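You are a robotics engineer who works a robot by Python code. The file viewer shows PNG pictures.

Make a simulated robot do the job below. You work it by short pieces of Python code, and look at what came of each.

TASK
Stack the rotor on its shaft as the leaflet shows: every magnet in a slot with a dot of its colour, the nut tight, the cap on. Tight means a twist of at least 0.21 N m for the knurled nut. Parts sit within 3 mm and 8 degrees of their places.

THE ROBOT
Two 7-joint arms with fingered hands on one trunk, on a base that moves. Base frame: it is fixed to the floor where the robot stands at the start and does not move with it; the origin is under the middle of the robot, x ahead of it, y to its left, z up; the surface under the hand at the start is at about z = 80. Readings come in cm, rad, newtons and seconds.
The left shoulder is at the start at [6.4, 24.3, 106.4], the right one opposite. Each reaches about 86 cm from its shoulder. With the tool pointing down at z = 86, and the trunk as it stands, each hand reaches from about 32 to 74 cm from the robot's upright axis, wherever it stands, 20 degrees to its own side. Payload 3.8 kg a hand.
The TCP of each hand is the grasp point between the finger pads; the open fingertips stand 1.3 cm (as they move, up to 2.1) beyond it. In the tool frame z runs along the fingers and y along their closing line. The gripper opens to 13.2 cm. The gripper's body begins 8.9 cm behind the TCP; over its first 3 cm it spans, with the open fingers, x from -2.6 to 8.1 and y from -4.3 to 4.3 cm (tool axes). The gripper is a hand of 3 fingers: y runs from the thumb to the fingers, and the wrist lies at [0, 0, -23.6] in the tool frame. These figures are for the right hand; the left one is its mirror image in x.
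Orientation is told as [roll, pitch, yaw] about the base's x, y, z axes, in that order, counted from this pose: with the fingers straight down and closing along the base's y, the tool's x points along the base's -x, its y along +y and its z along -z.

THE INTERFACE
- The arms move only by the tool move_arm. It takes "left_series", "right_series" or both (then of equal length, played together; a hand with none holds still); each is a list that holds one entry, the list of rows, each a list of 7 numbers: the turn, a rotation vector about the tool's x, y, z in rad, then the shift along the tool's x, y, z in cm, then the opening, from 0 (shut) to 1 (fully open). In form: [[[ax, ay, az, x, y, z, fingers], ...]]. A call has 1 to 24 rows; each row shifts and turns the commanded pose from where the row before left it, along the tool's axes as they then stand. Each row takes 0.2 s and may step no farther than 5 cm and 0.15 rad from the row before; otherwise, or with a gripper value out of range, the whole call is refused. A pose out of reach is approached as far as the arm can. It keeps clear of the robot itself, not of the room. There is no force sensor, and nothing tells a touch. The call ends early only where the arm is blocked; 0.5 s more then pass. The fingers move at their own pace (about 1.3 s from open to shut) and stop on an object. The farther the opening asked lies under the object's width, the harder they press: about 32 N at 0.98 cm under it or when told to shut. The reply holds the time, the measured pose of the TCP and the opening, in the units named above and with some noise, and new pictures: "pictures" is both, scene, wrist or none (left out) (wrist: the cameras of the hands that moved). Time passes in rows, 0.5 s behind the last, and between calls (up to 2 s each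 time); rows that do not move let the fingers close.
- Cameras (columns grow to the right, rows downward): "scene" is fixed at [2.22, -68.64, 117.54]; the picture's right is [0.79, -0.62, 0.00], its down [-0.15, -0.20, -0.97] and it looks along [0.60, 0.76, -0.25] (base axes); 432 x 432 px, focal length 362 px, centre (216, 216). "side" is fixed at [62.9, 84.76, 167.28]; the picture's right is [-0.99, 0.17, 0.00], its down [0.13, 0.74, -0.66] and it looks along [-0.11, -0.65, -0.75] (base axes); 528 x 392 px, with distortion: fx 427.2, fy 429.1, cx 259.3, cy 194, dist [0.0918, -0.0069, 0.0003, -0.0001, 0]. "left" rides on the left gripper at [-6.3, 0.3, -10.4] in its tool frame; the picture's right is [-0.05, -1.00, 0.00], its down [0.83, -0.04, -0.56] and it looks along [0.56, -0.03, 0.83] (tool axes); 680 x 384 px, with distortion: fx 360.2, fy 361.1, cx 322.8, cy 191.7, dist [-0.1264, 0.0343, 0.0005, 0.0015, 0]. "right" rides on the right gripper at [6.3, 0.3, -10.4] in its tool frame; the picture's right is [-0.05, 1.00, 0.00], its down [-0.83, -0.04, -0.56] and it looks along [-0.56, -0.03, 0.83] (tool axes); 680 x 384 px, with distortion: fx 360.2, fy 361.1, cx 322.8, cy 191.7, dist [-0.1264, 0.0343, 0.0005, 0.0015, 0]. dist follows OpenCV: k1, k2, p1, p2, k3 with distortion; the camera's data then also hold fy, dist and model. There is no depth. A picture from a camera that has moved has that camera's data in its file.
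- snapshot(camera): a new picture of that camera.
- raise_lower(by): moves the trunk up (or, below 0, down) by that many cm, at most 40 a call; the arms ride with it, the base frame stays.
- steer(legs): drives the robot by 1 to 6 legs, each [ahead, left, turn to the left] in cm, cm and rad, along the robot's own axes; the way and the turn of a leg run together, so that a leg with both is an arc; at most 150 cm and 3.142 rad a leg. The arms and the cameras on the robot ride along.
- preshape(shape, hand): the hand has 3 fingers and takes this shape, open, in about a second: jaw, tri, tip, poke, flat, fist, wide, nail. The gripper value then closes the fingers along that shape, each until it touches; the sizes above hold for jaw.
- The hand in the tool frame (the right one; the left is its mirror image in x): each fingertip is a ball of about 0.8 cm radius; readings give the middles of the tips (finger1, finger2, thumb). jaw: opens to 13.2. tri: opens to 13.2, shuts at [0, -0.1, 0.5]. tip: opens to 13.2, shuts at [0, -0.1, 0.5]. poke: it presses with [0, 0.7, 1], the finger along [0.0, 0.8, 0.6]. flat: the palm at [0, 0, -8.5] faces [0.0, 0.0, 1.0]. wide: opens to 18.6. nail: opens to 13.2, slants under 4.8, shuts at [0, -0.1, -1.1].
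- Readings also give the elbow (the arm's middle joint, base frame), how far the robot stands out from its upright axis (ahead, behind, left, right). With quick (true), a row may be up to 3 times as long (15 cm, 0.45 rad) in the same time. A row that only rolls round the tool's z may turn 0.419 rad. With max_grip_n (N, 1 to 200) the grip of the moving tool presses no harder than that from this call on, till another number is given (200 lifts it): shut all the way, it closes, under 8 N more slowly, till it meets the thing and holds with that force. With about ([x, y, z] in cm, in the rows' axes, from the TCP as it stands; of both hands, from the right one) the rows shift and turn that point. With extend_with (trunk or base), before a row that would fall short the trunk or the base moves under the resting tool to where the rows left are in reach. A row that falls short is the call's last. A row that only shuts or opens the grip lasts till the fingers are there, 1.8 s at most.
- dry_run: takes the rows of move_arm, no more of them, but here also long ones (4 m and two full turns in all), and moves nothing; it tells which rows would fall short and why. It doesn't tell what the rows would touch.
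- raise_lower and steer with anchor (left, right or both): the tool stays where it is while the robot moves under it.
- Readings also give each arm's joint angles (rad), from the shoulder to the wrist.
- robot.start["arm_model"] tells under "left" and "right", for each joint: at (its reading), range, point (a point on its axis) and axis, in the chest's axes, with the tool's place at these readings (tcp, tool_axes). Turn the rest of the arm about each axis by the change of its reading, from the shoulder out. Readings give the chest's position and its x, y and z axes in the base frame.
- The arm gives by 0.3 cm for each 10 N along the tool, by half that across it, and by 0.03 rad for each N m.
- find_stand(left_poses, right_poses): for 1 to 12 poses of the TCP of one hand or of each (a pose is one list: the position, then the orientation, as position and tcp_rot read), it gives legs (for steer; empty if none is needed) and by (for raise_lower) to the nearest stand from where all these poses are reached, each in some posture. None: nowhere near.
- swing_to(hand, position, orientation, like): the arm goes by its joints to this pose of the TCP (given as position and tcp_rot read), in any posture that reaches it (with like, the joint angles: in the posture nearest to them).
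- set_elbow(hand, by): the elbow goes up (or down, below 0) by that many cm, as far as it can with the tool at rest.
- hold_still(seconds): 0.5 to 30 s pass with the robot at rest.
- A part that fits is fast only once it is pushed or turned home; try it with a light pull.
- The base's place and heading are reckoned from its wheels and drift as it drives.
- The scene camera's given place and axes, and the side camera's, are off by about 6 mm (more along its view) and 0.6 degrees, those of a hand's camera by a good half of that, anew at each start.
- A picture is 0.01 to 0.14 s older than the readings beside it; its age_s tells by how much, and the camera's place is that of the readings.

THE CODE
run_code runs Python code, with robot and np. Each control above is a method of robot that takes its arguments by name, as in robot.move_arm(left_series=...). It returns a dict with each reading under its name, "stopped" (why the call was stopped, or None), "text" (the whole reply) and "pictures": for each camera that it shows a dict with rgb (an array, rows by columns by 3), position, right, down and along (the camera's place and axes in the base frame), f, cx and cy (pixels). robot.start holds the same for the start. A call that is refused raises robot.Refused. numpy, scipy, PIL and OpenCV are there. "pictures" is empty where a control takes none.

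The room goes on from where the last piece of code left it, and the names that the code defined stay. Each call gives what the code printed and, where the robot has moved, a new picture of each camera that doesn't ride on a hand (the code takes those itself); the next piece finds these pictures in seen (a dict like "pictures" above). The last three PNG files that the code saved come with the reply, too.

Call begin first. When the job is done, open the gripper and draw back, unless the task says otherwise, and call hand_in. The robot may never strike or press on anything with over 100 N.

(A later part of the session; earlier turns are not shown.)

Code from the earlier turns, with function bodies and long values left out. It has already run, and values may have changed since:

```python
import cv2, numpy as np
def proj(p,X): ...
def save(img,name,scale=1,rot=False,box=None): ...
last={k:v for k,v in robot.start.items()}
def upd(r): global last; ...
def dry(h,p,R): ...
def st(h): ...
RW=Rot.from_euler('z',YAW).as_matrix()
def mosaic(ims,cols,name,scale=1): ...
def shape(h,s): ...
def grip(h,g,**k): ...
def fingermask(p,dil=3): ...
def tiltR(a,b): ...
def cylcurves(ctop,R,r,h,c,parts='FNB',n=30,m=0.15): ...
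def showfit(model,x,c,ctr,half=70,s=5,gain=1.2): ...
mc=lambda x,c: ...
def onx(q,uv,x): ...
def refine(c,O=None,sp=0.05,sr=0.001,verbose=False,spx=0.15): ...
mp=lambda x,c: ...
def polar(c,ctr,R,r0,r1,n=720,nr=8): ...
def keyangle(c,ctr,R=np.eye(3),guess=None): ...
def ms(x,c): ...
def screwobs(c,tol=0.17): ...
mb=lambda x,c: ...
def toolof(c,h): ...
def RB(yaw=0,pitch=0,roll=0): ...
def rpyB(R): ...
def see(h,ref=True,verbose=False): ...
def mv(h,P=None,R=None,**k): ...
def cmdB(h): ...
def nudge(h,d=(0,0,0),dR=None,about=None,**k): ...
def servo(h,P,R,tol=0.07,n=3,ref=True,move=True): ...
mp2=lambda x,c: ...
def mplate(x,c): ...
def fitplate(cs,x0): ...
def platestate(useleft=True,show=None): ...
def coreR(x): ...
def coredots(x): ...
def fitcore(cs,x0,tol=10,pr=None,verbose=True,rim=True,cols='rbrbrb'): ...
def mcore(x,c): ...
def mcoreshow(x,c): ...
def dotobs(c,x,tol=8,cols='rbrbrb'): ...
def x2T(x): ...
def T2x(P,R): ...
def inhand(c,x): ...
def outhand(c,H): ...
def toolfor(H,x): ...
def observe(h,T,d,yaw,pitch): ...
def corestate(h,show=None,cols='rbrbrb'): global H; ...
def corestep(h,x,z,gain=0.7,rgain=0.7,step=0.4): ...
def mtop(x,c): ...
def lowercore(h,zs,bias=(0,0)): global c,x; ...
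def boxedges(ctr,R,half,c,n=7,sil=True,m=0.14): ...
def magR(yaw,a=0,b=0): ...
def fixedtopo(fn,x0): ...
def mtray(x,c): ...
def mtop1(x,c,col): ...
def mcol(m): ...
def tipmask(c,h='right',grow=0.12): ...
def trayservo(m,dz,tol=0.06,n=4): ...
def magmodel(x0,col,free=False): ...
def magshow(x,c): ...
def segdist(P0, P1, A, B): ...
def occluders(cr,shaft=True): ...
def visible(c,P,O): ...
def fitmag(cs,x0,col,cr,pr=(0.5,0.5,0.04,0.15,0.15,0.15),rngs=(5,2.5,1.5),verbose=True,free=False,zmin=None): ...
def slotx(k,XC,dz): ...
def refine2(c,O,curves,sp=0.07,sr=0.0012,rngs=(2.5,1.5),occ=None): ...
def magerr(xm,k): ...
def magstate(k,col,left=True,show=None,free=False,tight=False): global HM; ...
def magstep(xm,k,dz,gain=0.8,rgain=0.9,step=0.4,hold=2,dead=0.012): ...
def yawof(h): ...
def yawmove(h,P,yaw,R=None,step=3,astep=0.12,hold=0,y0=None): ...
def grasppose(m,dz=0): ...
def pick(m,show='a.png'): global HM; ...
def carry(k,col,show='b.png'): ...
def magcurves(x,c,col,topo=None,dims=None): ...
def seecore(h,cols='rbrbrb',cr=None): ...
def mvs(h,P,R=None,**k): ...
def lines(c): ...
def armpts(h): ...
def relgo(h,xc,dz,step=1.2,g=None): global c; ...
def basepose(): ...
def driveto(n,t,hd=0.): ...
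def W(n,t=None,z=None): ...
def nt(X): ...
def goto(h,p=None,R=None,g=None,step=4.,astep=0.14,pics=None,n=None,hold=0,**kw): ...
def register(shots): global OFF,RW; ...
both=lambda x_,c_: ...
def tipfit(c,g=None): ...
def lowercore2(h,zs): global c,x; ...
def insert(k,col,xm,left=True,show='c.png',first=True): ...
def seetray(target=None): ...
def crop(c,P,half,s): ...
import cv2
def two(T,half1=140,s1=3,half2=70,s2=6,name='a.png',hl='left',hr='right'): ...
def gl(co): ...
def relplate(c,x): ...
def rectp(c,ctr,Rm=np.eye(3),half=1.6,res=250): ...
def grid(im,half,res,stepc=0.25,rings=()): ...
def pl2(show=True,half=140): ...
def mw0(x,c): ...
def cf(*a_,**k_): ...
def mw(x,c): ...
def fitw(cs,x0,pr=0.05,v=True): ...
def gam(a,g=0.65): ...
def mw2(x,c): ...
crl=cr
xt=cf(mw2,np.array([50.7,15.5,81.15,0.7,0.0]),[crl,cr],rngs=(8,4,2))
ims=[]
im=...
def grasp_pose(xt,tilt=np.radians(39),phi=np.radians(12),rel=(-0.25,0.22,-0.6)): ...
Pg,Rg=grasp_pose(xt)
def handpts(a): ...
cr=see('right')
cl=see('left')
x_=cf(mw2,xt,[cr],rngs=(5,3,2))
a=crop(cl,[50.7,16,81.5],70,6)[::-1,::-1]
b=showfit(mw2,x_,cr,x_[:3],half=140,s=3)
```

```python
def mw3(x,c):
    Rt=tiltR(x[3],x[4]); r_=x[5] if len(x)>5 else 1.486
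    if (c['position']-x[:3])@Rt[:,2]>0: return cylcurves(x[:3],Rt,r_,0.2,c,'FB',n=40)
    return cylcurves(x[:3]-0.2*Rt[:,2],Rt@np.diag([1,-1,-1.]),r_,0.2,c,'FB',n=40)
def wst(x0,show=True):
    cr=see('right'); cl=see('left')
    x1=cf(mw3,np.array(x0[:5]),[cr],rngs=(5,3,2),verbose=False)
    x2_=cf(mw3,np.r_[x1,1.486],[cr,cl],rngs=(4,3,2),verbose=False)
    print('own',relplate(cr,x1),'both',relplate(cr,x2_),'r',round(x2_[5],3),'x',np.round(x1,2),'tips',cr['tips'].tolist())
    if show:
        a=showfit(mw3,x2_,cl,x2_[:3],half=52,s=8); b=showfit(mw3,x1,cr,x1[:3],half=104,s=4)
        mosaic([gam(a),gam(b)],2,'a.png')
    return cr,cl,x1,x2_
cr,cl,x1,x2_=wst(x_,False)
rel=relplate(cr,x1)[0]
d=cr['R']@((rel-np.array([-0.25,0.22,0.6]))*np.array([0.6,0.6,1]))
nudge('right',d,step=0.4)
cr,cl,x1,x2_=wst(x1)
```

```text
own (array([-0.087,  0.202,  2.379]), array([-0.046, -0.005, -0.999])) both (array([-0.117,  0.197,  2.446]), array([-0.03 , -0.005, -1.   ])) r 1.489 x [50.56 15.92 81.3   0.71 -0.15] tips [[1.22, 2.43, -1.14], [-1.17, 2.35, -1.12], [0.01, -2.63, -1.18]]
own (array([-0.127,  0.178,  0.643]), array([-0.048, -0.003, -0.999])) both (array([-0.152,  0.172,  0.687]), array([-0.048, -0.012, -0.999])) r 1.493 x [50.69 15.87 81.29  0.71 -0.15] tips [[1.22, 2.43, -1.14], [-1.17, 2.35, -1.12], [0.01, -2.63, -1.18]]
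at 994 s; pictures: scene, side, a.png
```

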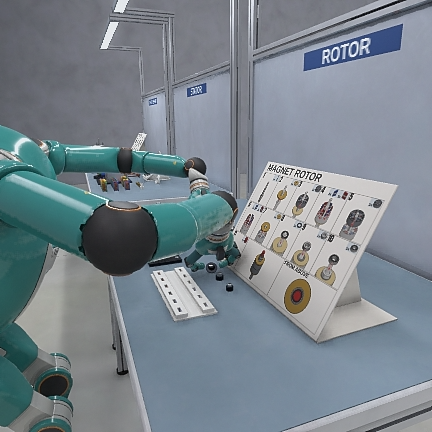

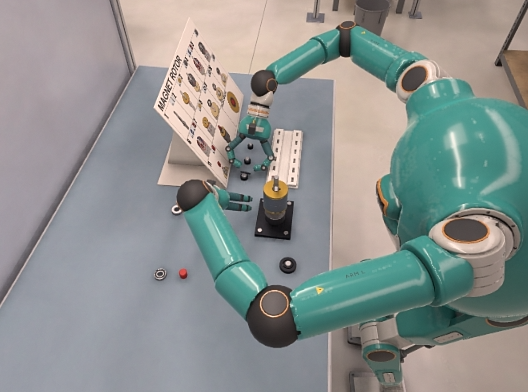

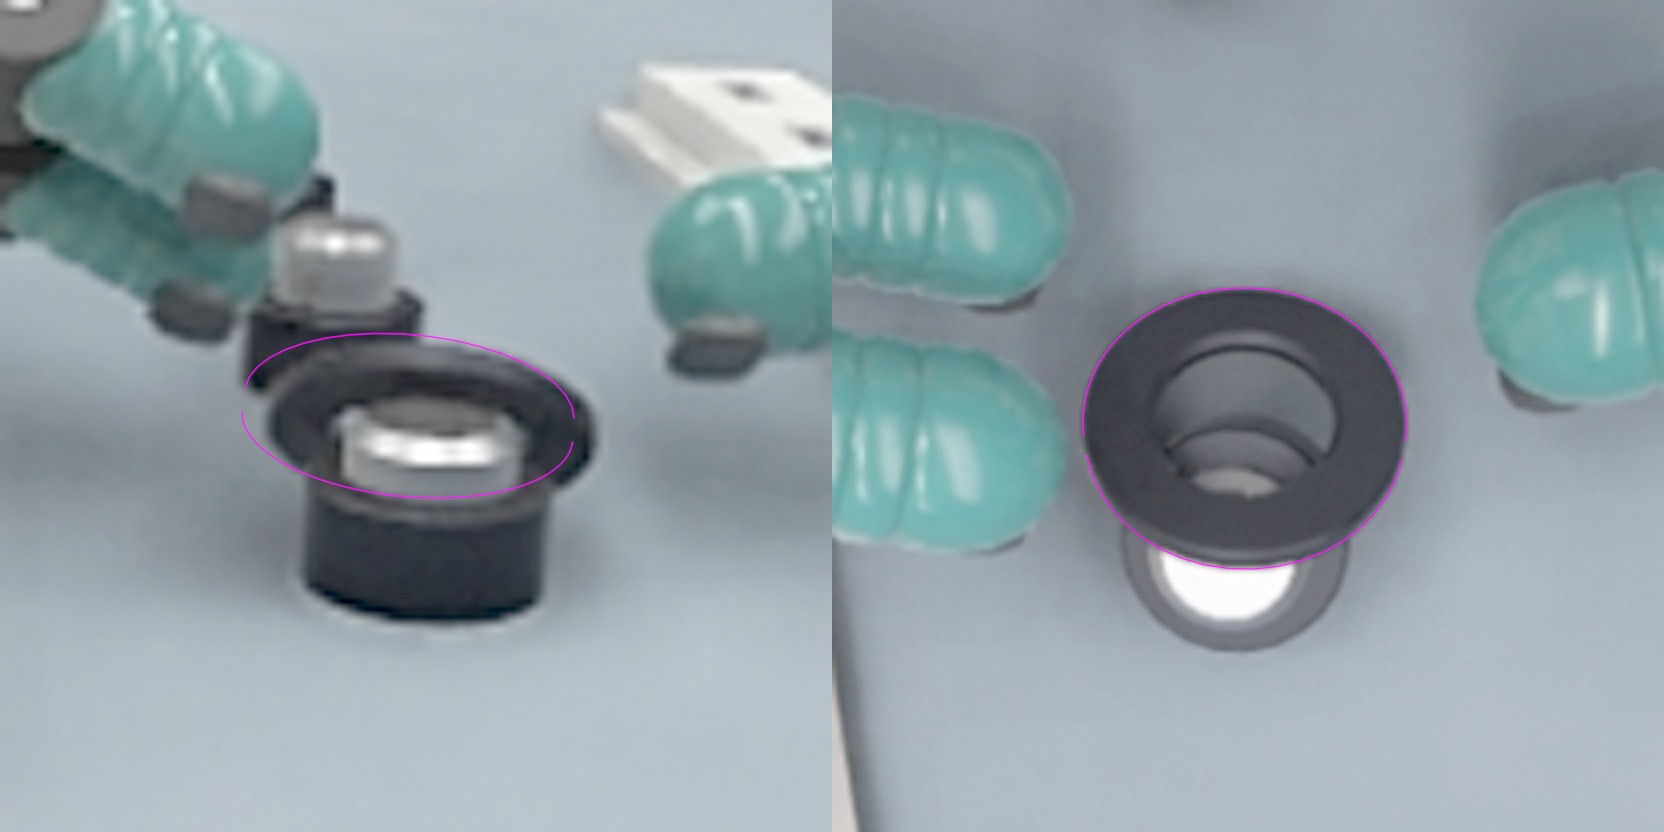

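```python
d=cr['R']@np.array([0.10,-0.02,1.24])
nudge('right',d,step=0.25)
cr,cl,x1,x2_=wst(x1)
```

```text
own (array([-0.238,  0.232, -0.7  ]), array([-0.047, -0.001, -0.999])) both (array([-0.243,  0.222, -0.692]), array([-0.042, -0.008, -0.999])) r 1.483 x [50.66 15.87 81.23  0.71 -0.14] tips [[1.22, 2.43, -1.14], [-1.17, 2.35, -1.12], [0.01, -2.63, -1.18]]
at 995 s; pictures: scene, side, a.png
```

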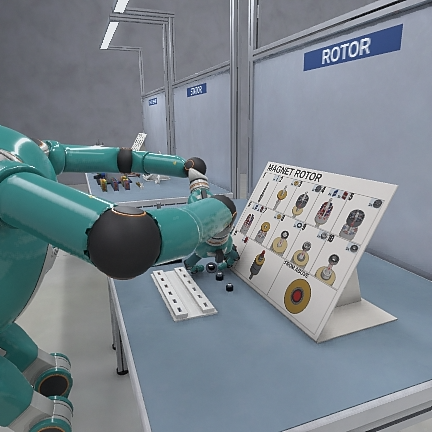

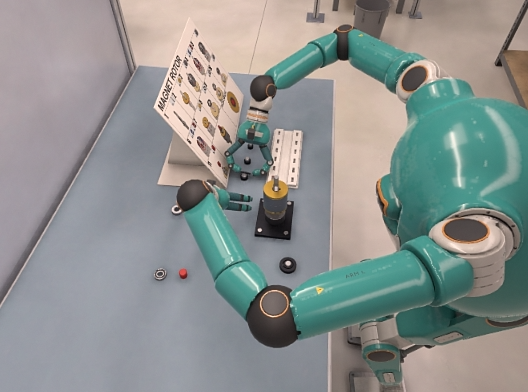

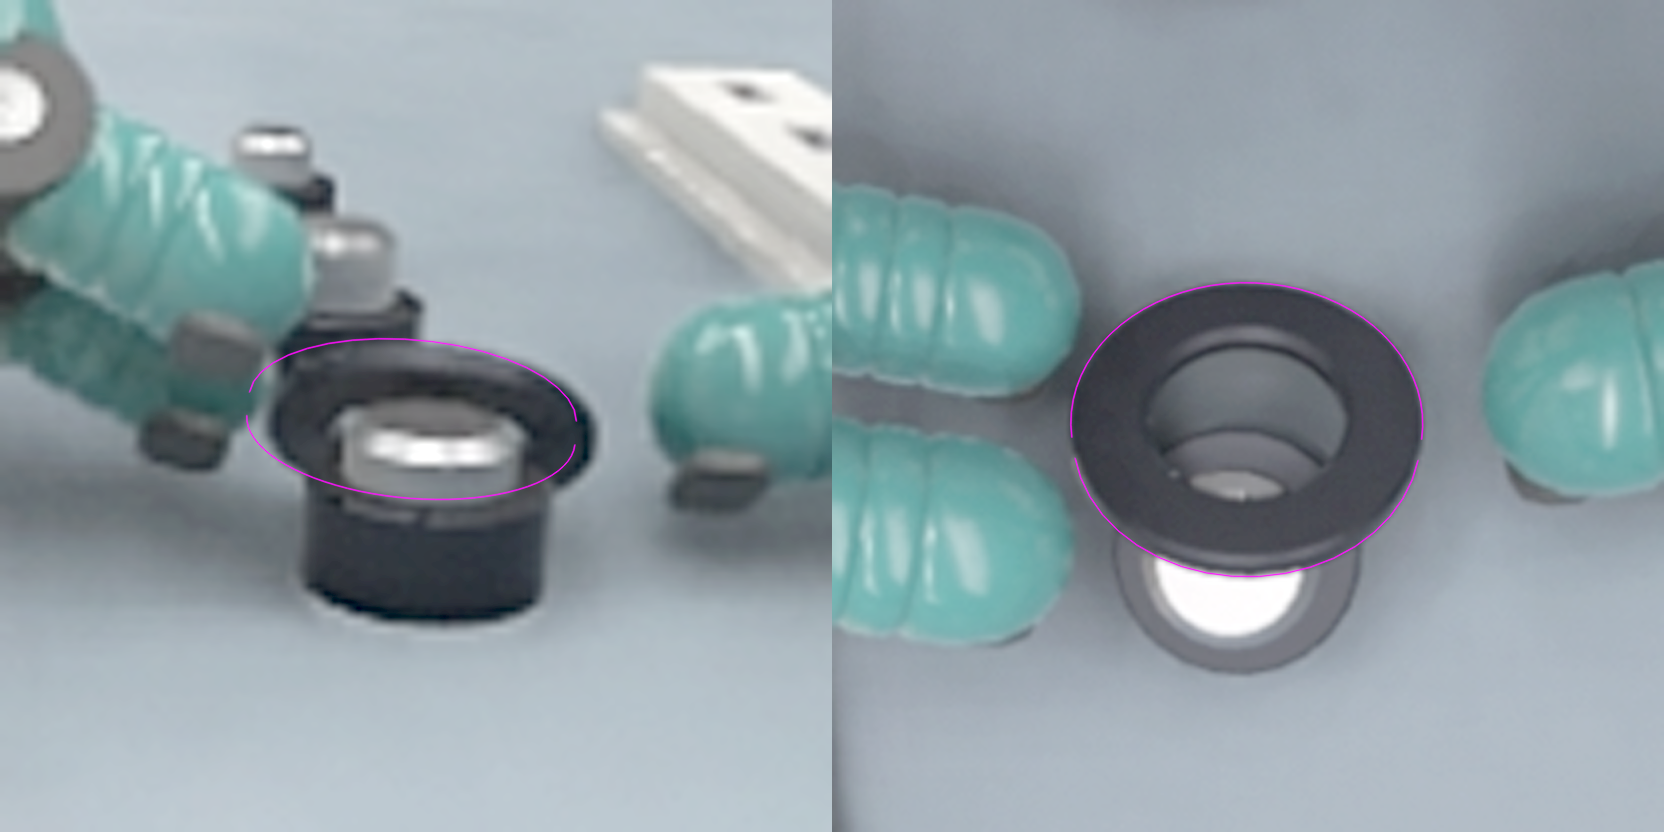

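```python
grip('right',0.0,max_grip_n=4)
upd(robot.hold_still(seconds=1.0))
cr,cl,x1,x2_=wst(x1); print(last['right_width'])
```

```text
own (array([-0.263, -0.019, -0.64 ]), array([-0.022, -0.041, -0.999])) both (array([-0.254, -0.017, -0.655]), array([-0.028, -0.037, -0.999])) r 1.488 x [50.4  15.88 81.17  0.68 -0.19] tips [[1.23, 1.57, -1.15], [-1.17, 1.83, -1.07], [0.04, -2.11, -1.19]]
1.99
at 997 s; pictures: scene, side, a.png
```

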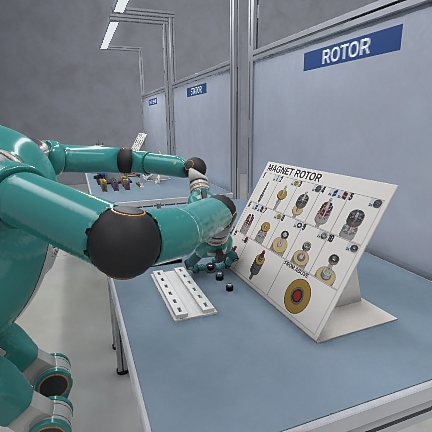

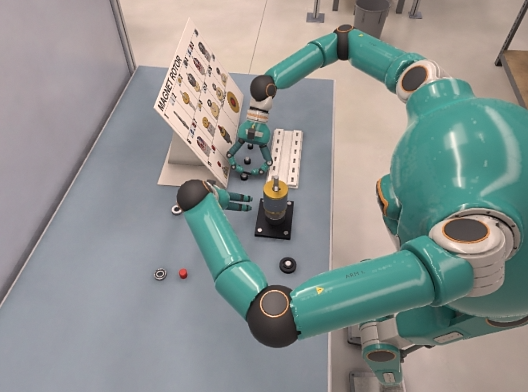

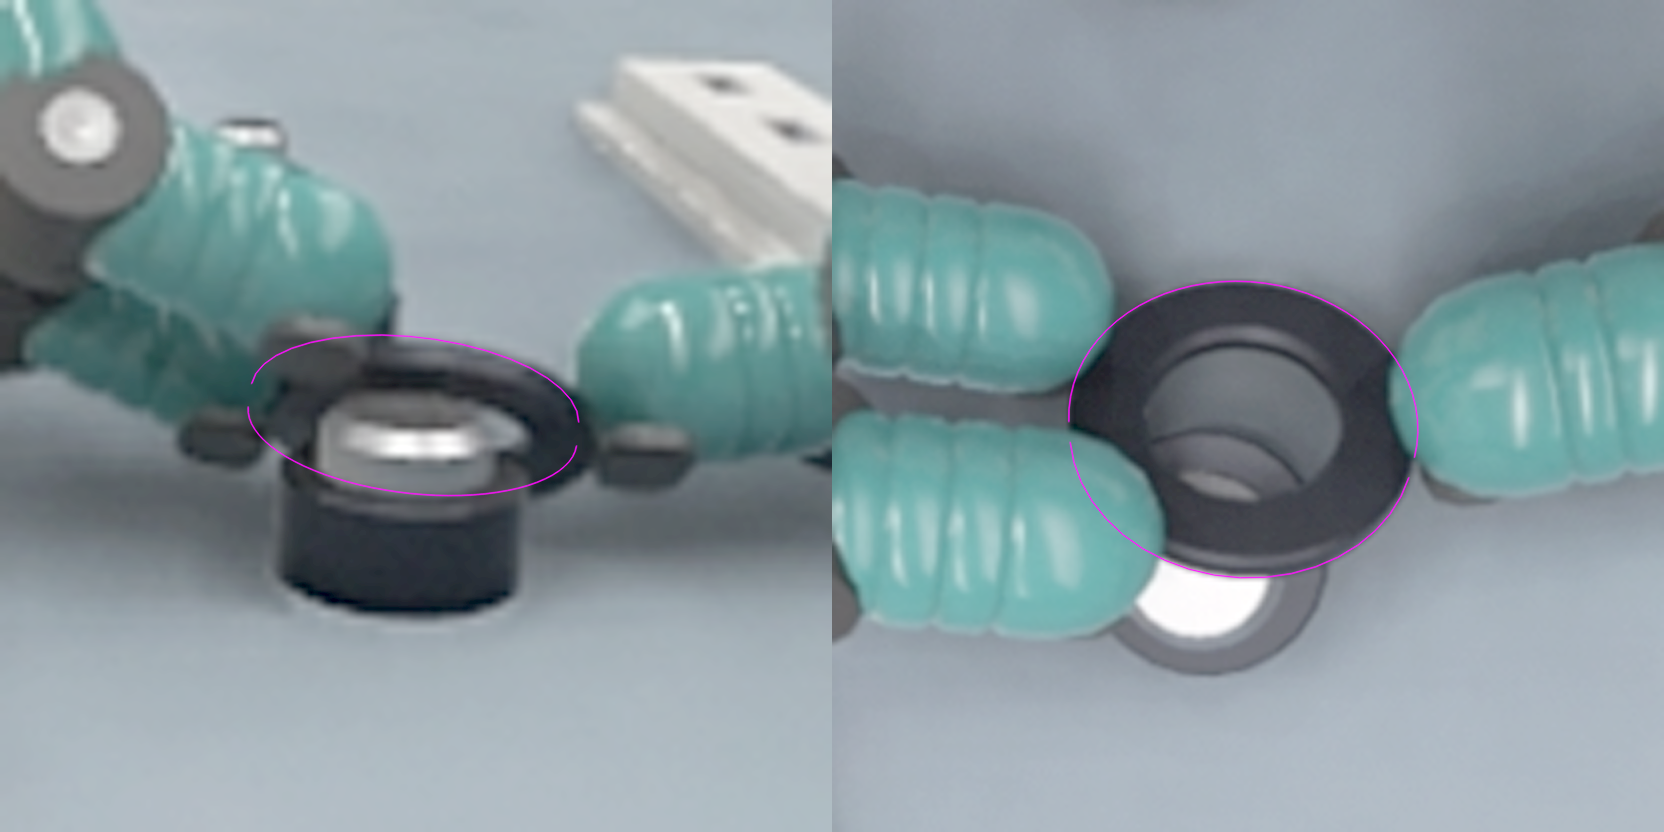

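```python
nudge('right',-Rg[:,2]*0.5,step=0.15)
xg=x1+np.r_[-Rg[:,2]*0.5,0,0]
cr,cl,x1,x2_=wst(xg,False); print(last['right_width'])
for i_ in range(2):
    upd(robot.hold_still(seconds=2.5))
    cr,cl,x1,x2_=wst(x1); print(last['right_width'])
```

```text
own (array([-0.274,  0.001, -0.613]), array([-0.024, -0.045, -0.999])) both (array([-0.281, -0.011, -0.612]), array([-0.04 , -0.06 , -0.997])) r 1.5 x [50.38 15.59 81.51  0.68 -0.19] tips [[1.23, 1.57, -1.15], [-1.17, 1.83, -1.07], [0.04, -2.11, -1.19]]
1.93
own (array([-0.261,  0.004, -0.632]), array([-0.026, -0.047, -0.999])) both (array([-0.278, -0.017, -0.615]), array([-0.044, -0.065, -0.997])) r 1.504 x [50.39 15.59 81.54  0.68 -0.19] tips [[1.23, 1.57, -1.15], [-1.17, 1.83, -1.07], [0.04, -2.11, -1.19]]
1.93
own (array([-0.271,  0.002, -0.619]), array([-0.026, -0.043, -0.999])) both (array([-0.282, -0.012, -0.609]), array([-0.044, -0.06 , -0.997])) r 1.504 x [50.39 15.59 81.52  0.68 -0.19] tips [[1.23, 1.57, -1.15], [-1.17, 1.83, -1.07], [0.04, -2.11, -1.19]]
1.93
at 1003 s; pictures: scene, side, a.png
```

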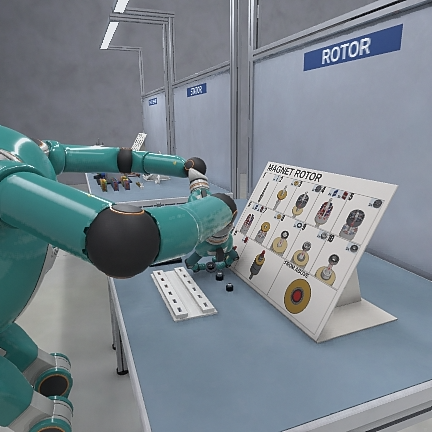

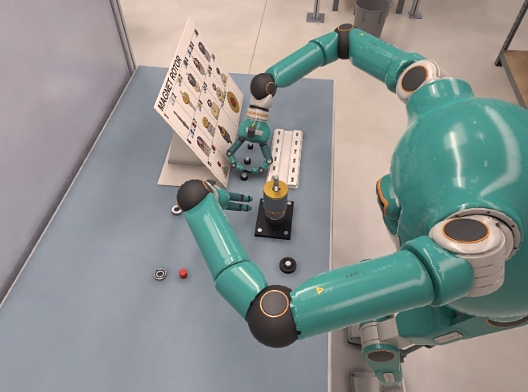

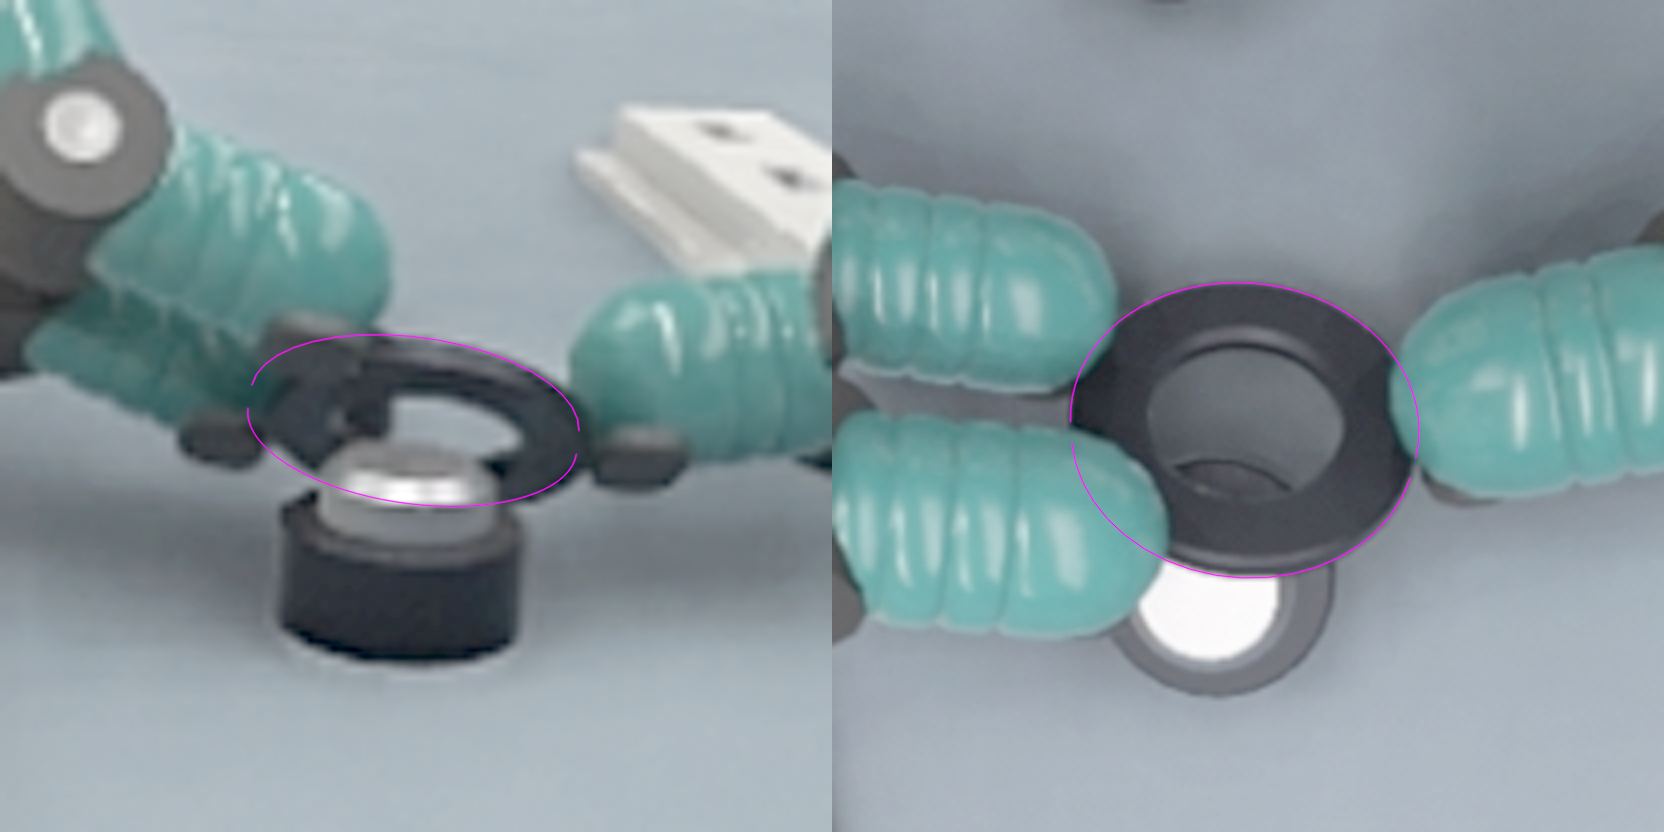

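```python
WREL=np.array([-0.27,0.0,-0.62])
nudge('right',[-0.3,-0.6,2.0],step=0.4)
mvs('left',[54,40,97],RB(1.57,0.65))
mvs('left',[43,45,96],RB(1.7,0.68))
mv('right',[49,17,88],RB(-1.3),step=0.8,astep=0.08)
yawmove('right',[44,23,98.5],0.0,step=1.2,astep=0.1)
Rw=RB(0.0,-0.02,0.0)
Rw=RB(0.0)
mv('right',np.array([40.93,30.62,97.3])-Rw@WREL,Rw,step=1.0)
def wst2(show=True,half=104):
    cr=see('right'); cl=see('left')
    x0=np.r_[cr['P']+cr['R']@WREL,0,0]
    x1=cf(mw3,x0,[cr],rngs=(5,3,2),verbose=False,prior=lambda x:(x[3:5])*3)
    tp=tipfit(cr)
    print('own',relplate(cr,x1),'x',np.round(x1,2),'nom',np.round(x0[:3],2),'tip',tp,'tipL',tipfit(cl),last['right_width'])
    if show:
        a=showfit(mw3,x1,cl,x1[:3],half=70,s=6); b=showfit(mw3,x1,cr,x1[:3],half=half,s=4)
        mosaic([gam(a,.8),gam(b,.8)],2,'a.png')
    return cr,cl,x1,x0,tp
cr,cl,x1,x0,tp=wst2()
```

```text
own (array([-0.285, -0.017, -0.611]), array([-0.031, -0.042, -0.999])) x [41.05 30.56 97.25  0.04  0.02] nom [41.04 30.58 97.26] tip [40.9   30.598] tipL [40.938 30.137] 1.95
Traceback (most recent call last):
  File "code133", line 20, in <module>
    cr,cl,x1,x0,tp=wst2()
                   ~~~~^^
  File "code133", line 18, in wst2
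    mosaic([gam(a,.8),gam(b,.8)],2,'a.png')
    ~~~~~~^^^^^^^^^^^^^^^^^^^^^^^^^^^^^^^^^
  File "code11", line 20, in mosaic
    save(np.vstack([np.hstack(ims[i:i+cols]) for i in range(0,len(ims),cols)]),name,scale)
                    ~~~~~~~~~^^^^^^^^^^^^^^^
ValueError: all the input array dimensions except for the concatenation axis must match exactly, but along dimension 0, the array at index 0 has size 840 and the array at index 1 has size 832
at 1015 s; pictures: scene, side
```

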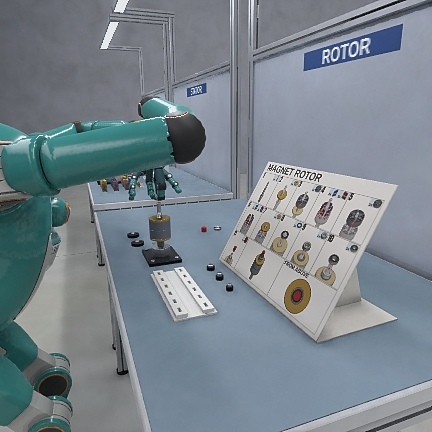

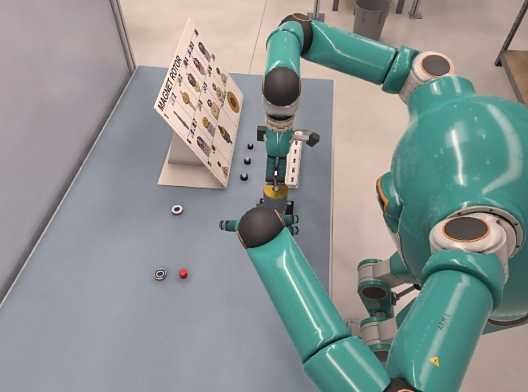

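```python
wst2.__defaults__=(True,105)
nudge('right',[-0.09,0.03,-0.8],step=0.3)
cr,cl,x1,x0,tp=wst2()
```

```text
own (array([-0.281, -0.017, -0.619]), array([-0.032, -0.041, -0.999])) x [41.04 30.58 96.42  0.04  0.03] nom [41.03 30.59 96.42] tip [40.935 30.598] tipL [40.882 30.171] 1.95
at 1016 s; pictures: scene, side, a.png
```

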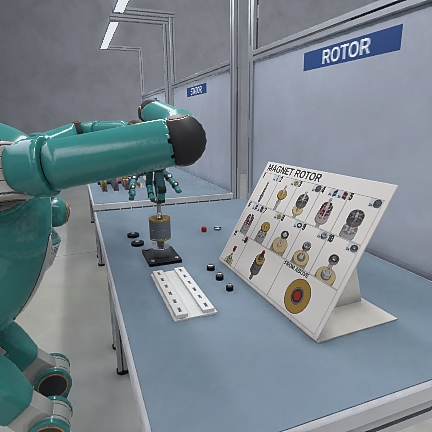

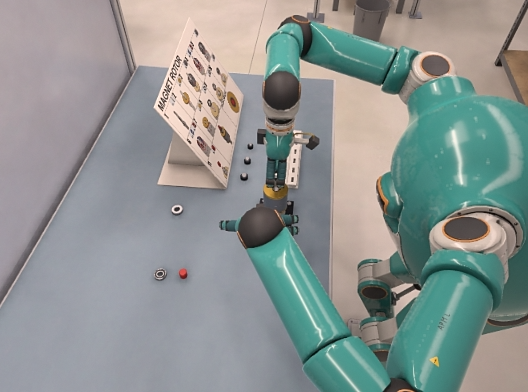

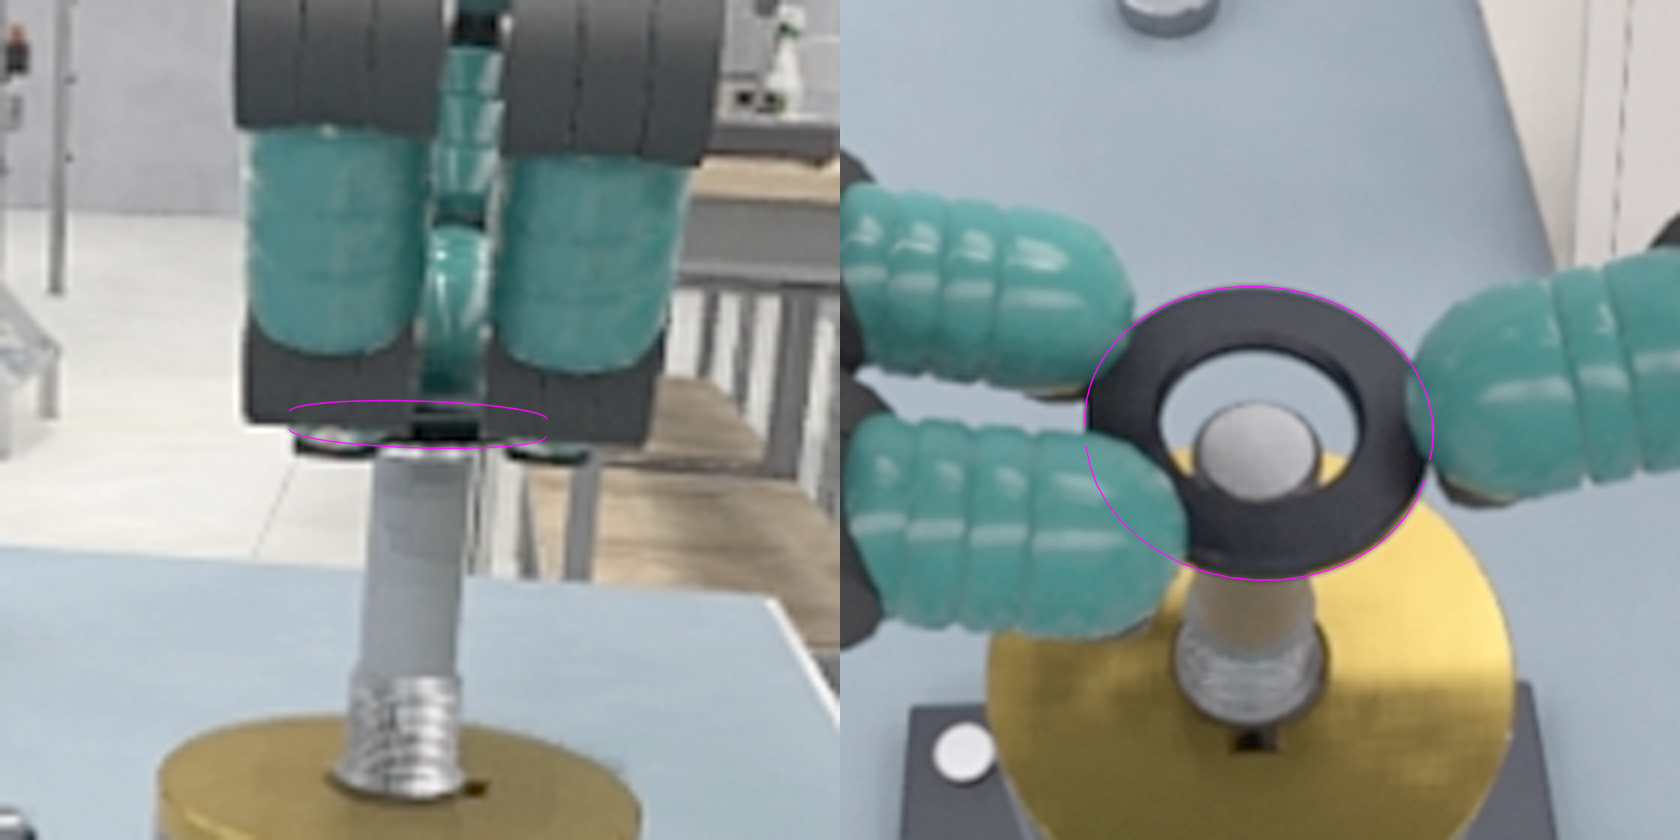

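```python
nudge('right',[-0.07,0.01,-1.0],step=0.3)
cr,cl,x1,x0,tp=wst2(False)
e_=np.array([40.93,30.6])-x0[:2]
nudge('right',[0.5*e_[0],0.5*e_[1],-1.7],step=0.3)
cr,cl,x1,x0,tp=wst2()
```

```text
own (array([-0.289,  0.026, -0.557]), array([-0.042, -0.021, -0.999])) x [40.95 30.64 95.35  0.02  0.03] nom [40.93 30.61 95.41] tip [40.959 30.607] tipL [40.934 31.039] 1.88
own (array([-0.289,  0.022, -0.565]), array([-0.048, -0.029, -0.998])) x [40.93 30.6  93.73  0.03  0.04] nom [40.91 30.58 93.79] tip [40.967 30.611] tipL [40.661 30.825] 1.88
at 1019 s; pictures: scene, side, a.png
```

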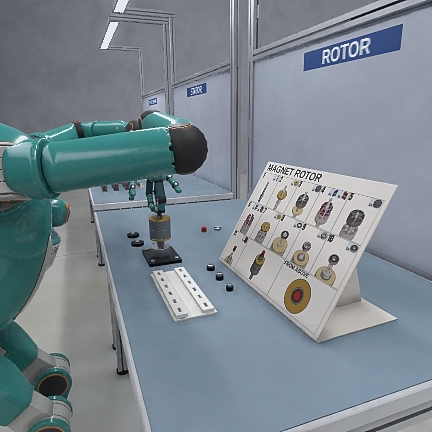

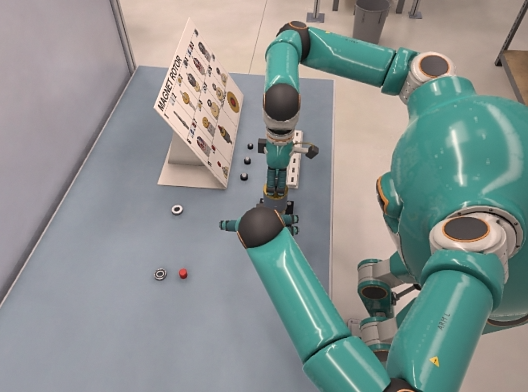

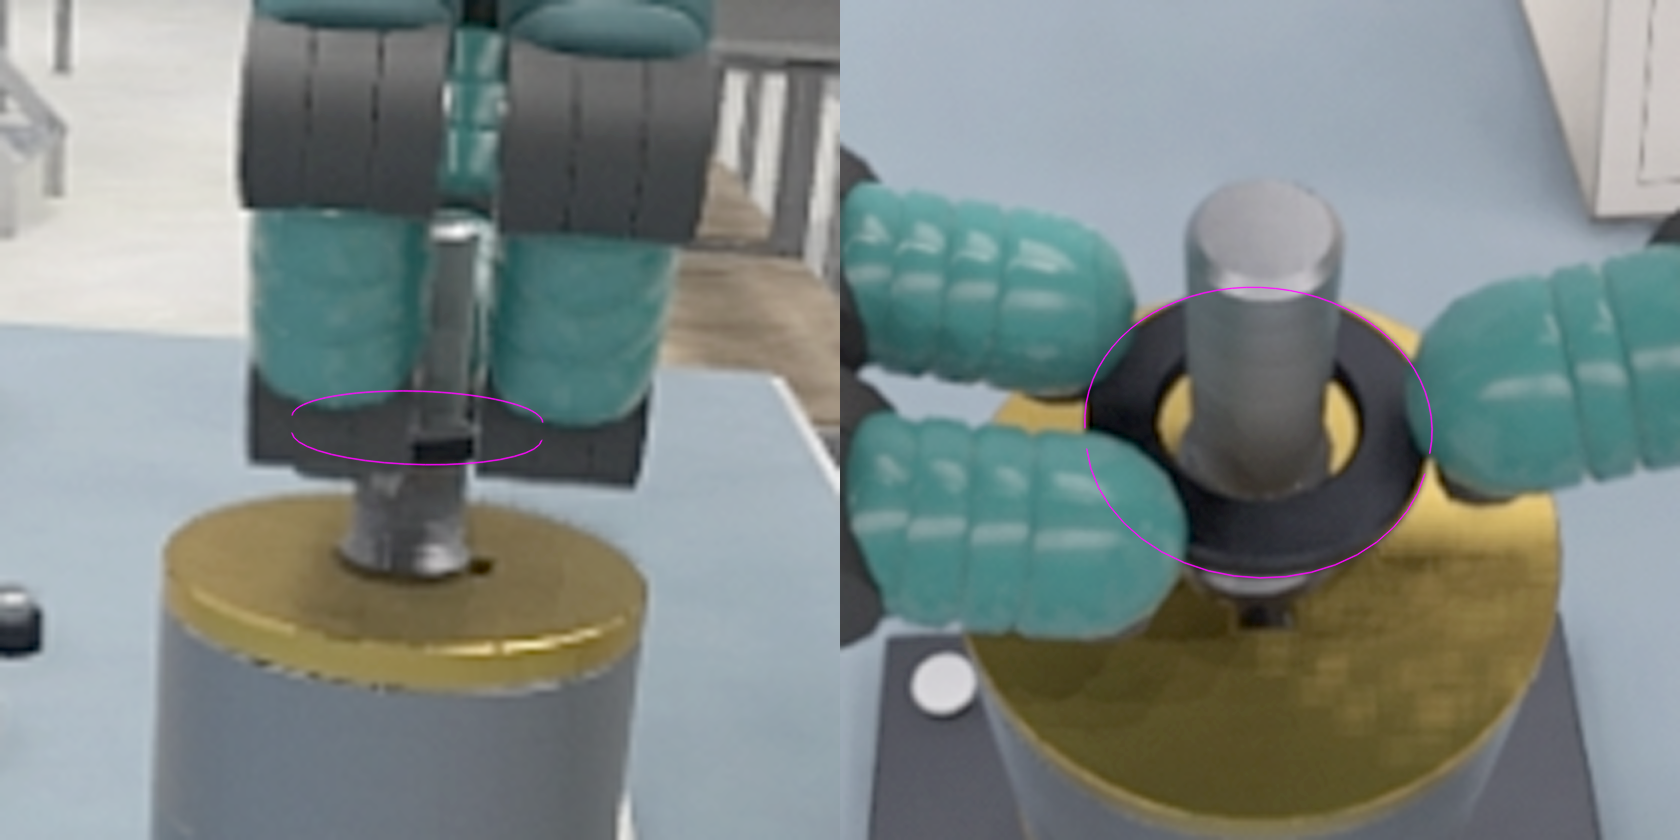

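```python
nudge('right',[0.02,0,-1.38],step=0.2)
cr,cl,x1,x0,tp=wst2(False)
grip('right',0.3)
nudge('right',[0,0,3],step=0.6)
cr=see('right'); cl=see('left')
a=crop(cl,[40.94,30.6,92.2],70,6)[::-1,::-1]; b=crop(cr,[40.94,30.6,92.2],105,4)[::-1,::-1]
mosaic([gam(a,.8),gam(b,.8)],2,'a.png')
```

```text
own (array([-0.449, -0.117, -0.354]), array([-0.024, -0.142, -0.99 ])) x [41.09 30.45 92.18  0.14  0.02] nom [40.91 30.57 92.45] tip [41.002 30.573] tipL [41.242 30.433] 1.88
at 1023 s; pictures: scene, side, a.png
```

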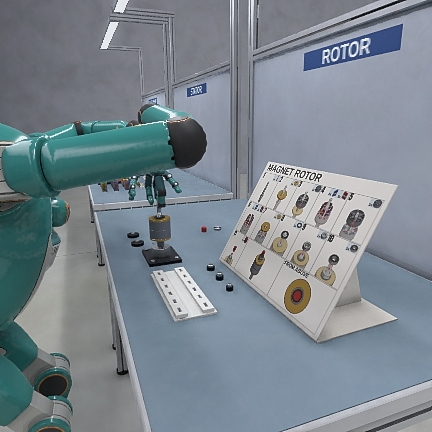

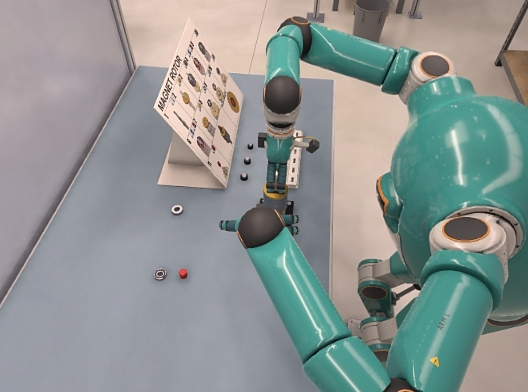

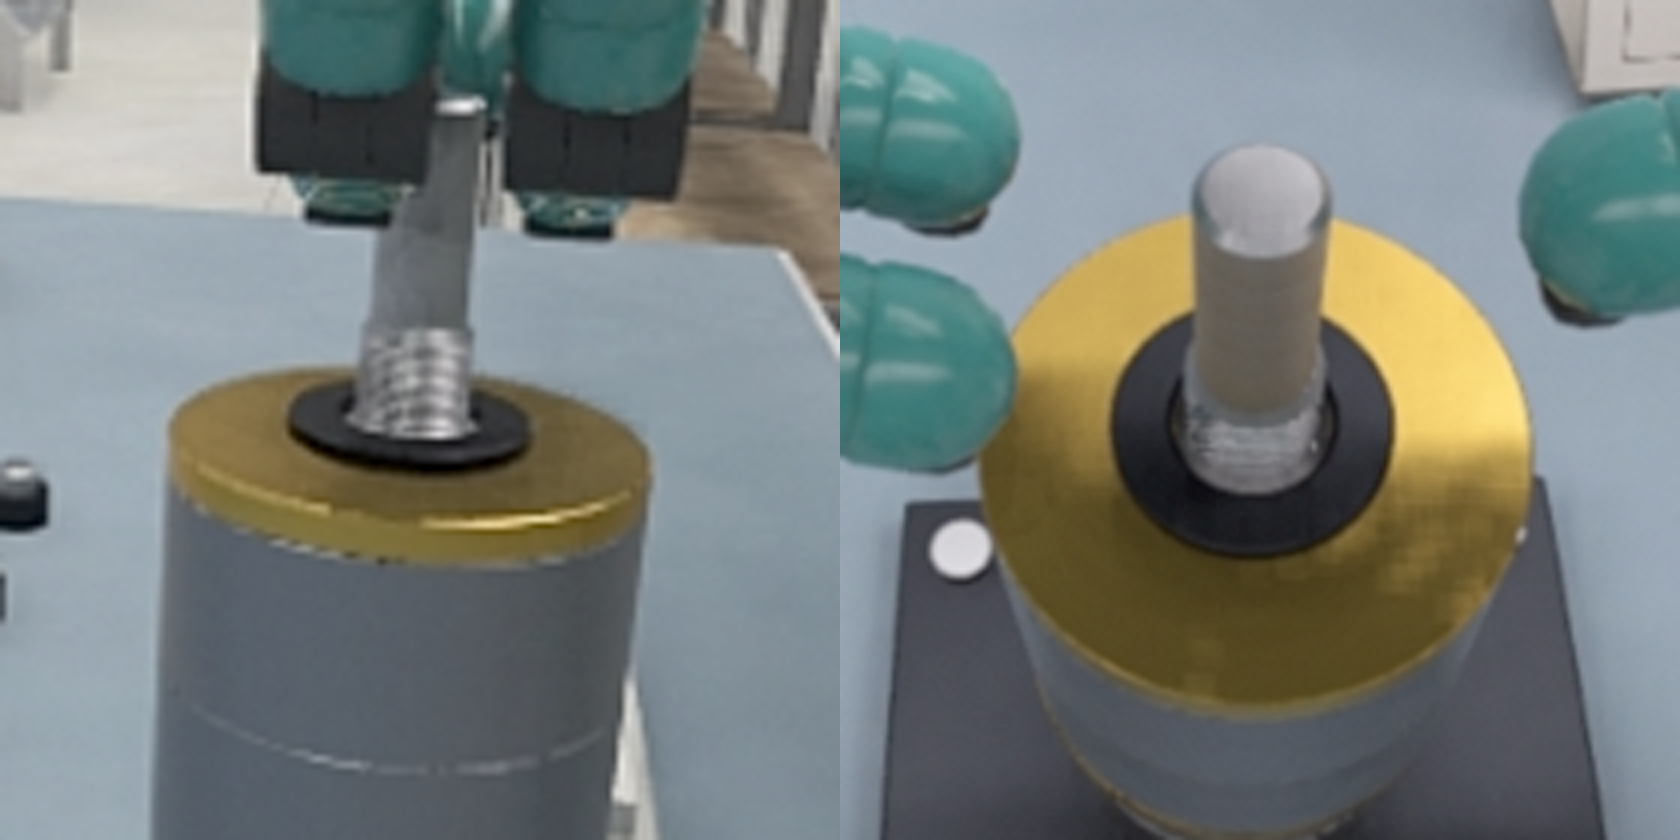

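```python
nudge('right',[0,0,5],step=1.5)
mvs('right',[41,18,102],RB(0.8,-0.2))
for h_ in('left','right'):
    for yaw in(-1.57,-0.8,0,0.8,1.57):
        t_=dry(h_,W(np.array([66.5,30.7,81.3])),RW@RB(yaw))['text']
        print(h_,yaw,t_.split('\n')[0][:400] if 'every row' in t_ else t_[:600])
```

```text
left -1.57 left hand would fall short: row 16, 17, 18, 19, 20, 21, 22 (row 16: joint 6, 7 at its end (1 is at the shoulder); short by 0.8 cm and 0.105 rad; the last pose is in reach with the trunk moved by -10.0 cm; with extend_with the robot looks for a place from which the rows are in reach)
left fingertips at the last pose, as now bent (base frame): [[79.1, 6.7, 81.1], [79.8, 9.0, 81.2], [65.2, 12.2, 81.2]]
left -0.8 left hand would fall short: row 18, 19 (row 18: the arm is stretched; short by 0.9 cm and 0.07 rad; the last pose is in reach with the trunk moved by -10.0 cm; with extend_with the robot looks for a place from which the rows are in reach)
left fingertips at the last pose, as now bent (base frame): [[79.5, 12.4, 81.0], [78.4, 14.5, 81.1], [65.7, 6.6, 81.2]]
left 0 left hand would fall short: row 13 (row 13: the arm is stretched; short by 1.7 cm and 0.087 rad; the last pose is in reach with the trunk moved by -10.0 cm; with extend_with the robot looks for a place from which the rows are in reach)
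left fingertips at the last pose, as now bent (base frame): [[75.6, 16.8, 81.0], [73.3, 17.5, 81.1], [70.2, 2.9, 81.2]]
left 0.8 left hand would fall short: row 8 (row 8: the arm is stretched; short by 1.4 cm and 0.052 rad; the last pose is in reach with the trunk moved by -10.0 cm; with extend_with the robot looks for a place from which the rows are in reach)
left fingertips at the last pose, as now bent (base frame): [[69.8, 17.1, 81.0], [67.7, 15.9, 81.1], [76.0, 3.5, 81.3]]
left 1.57 left hand would fall short: row 8 (row 8: the arm is stretched; short by 1.1 cm and 0.017 rad; the last pose is in reach with the trunk moved by -10.0 cm; with extend_with the robot looks for a place from which the rows are in reach)
left fingertips at the last pose, as now bent (base frame): [[65.6, 13.3, 81.0], [64.9, 11.0, 81.1], [79.5, 7.9, 81.3]]
right -1.57 every row is in reach
right -0.8 every row is in reach
right 0 every row is in reach
right 0.8 every row is in reach
right 1.57 every row is in reach
at 1026 s; pictures: scene, side
```

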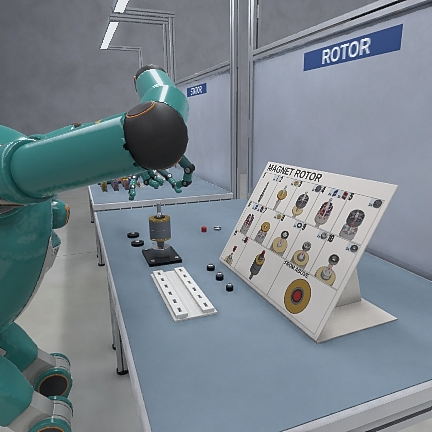

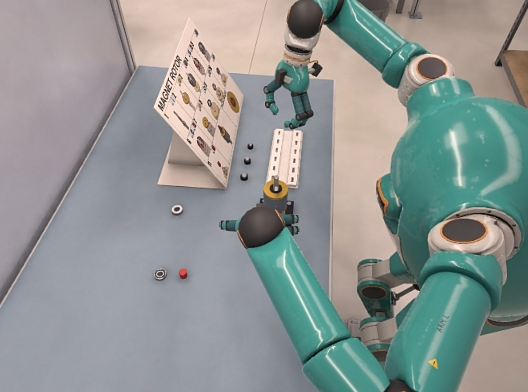

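```python
mvs('left',[50,52,100],RB(1.9,0.6))
mvs('right',[50,27,103],RB(0.0))
grip('right',0.34,max_grip_n=200)
mvs('right',[58,32,96],RB(-0.6))
mvs('right',[65,31.5,89],RB(-1.0))
print(st('right'))
cra=see('right')
for P in ([61,44,86],[60,45,86]):
    print(dry('left',W(np.array(P,float)),RW@RB(1.95,0.65))['text'][:300])
save(gam(cra['rgb'],.8),'a.png',2.7,rot=True)
```

```text
right [71.29, 11.04, 88.95] [-0.002, 0.0, -1.297] w 4.31 q [2.131, 0.354, -1.401, 0.553, 1.698, -1.6, 0.101] elb [42.36, 2.82, 111.33]
None
every row is in reach
left fingertips at the last pose, as now bent (base frame): [[63.5, 24.3, 85.1], [63.6, 22.5, 86.6], [78.4, 24.8, 86.0]]
every row is in reach
left fingertips at the last pose, as now bent (base frame): [[62.8, 25.6, 85.0], [63.0, 23.7, 86.6], [77.7, 26.0, 86.0]]
at 1032 s; pictures: scene, side, a.png
```

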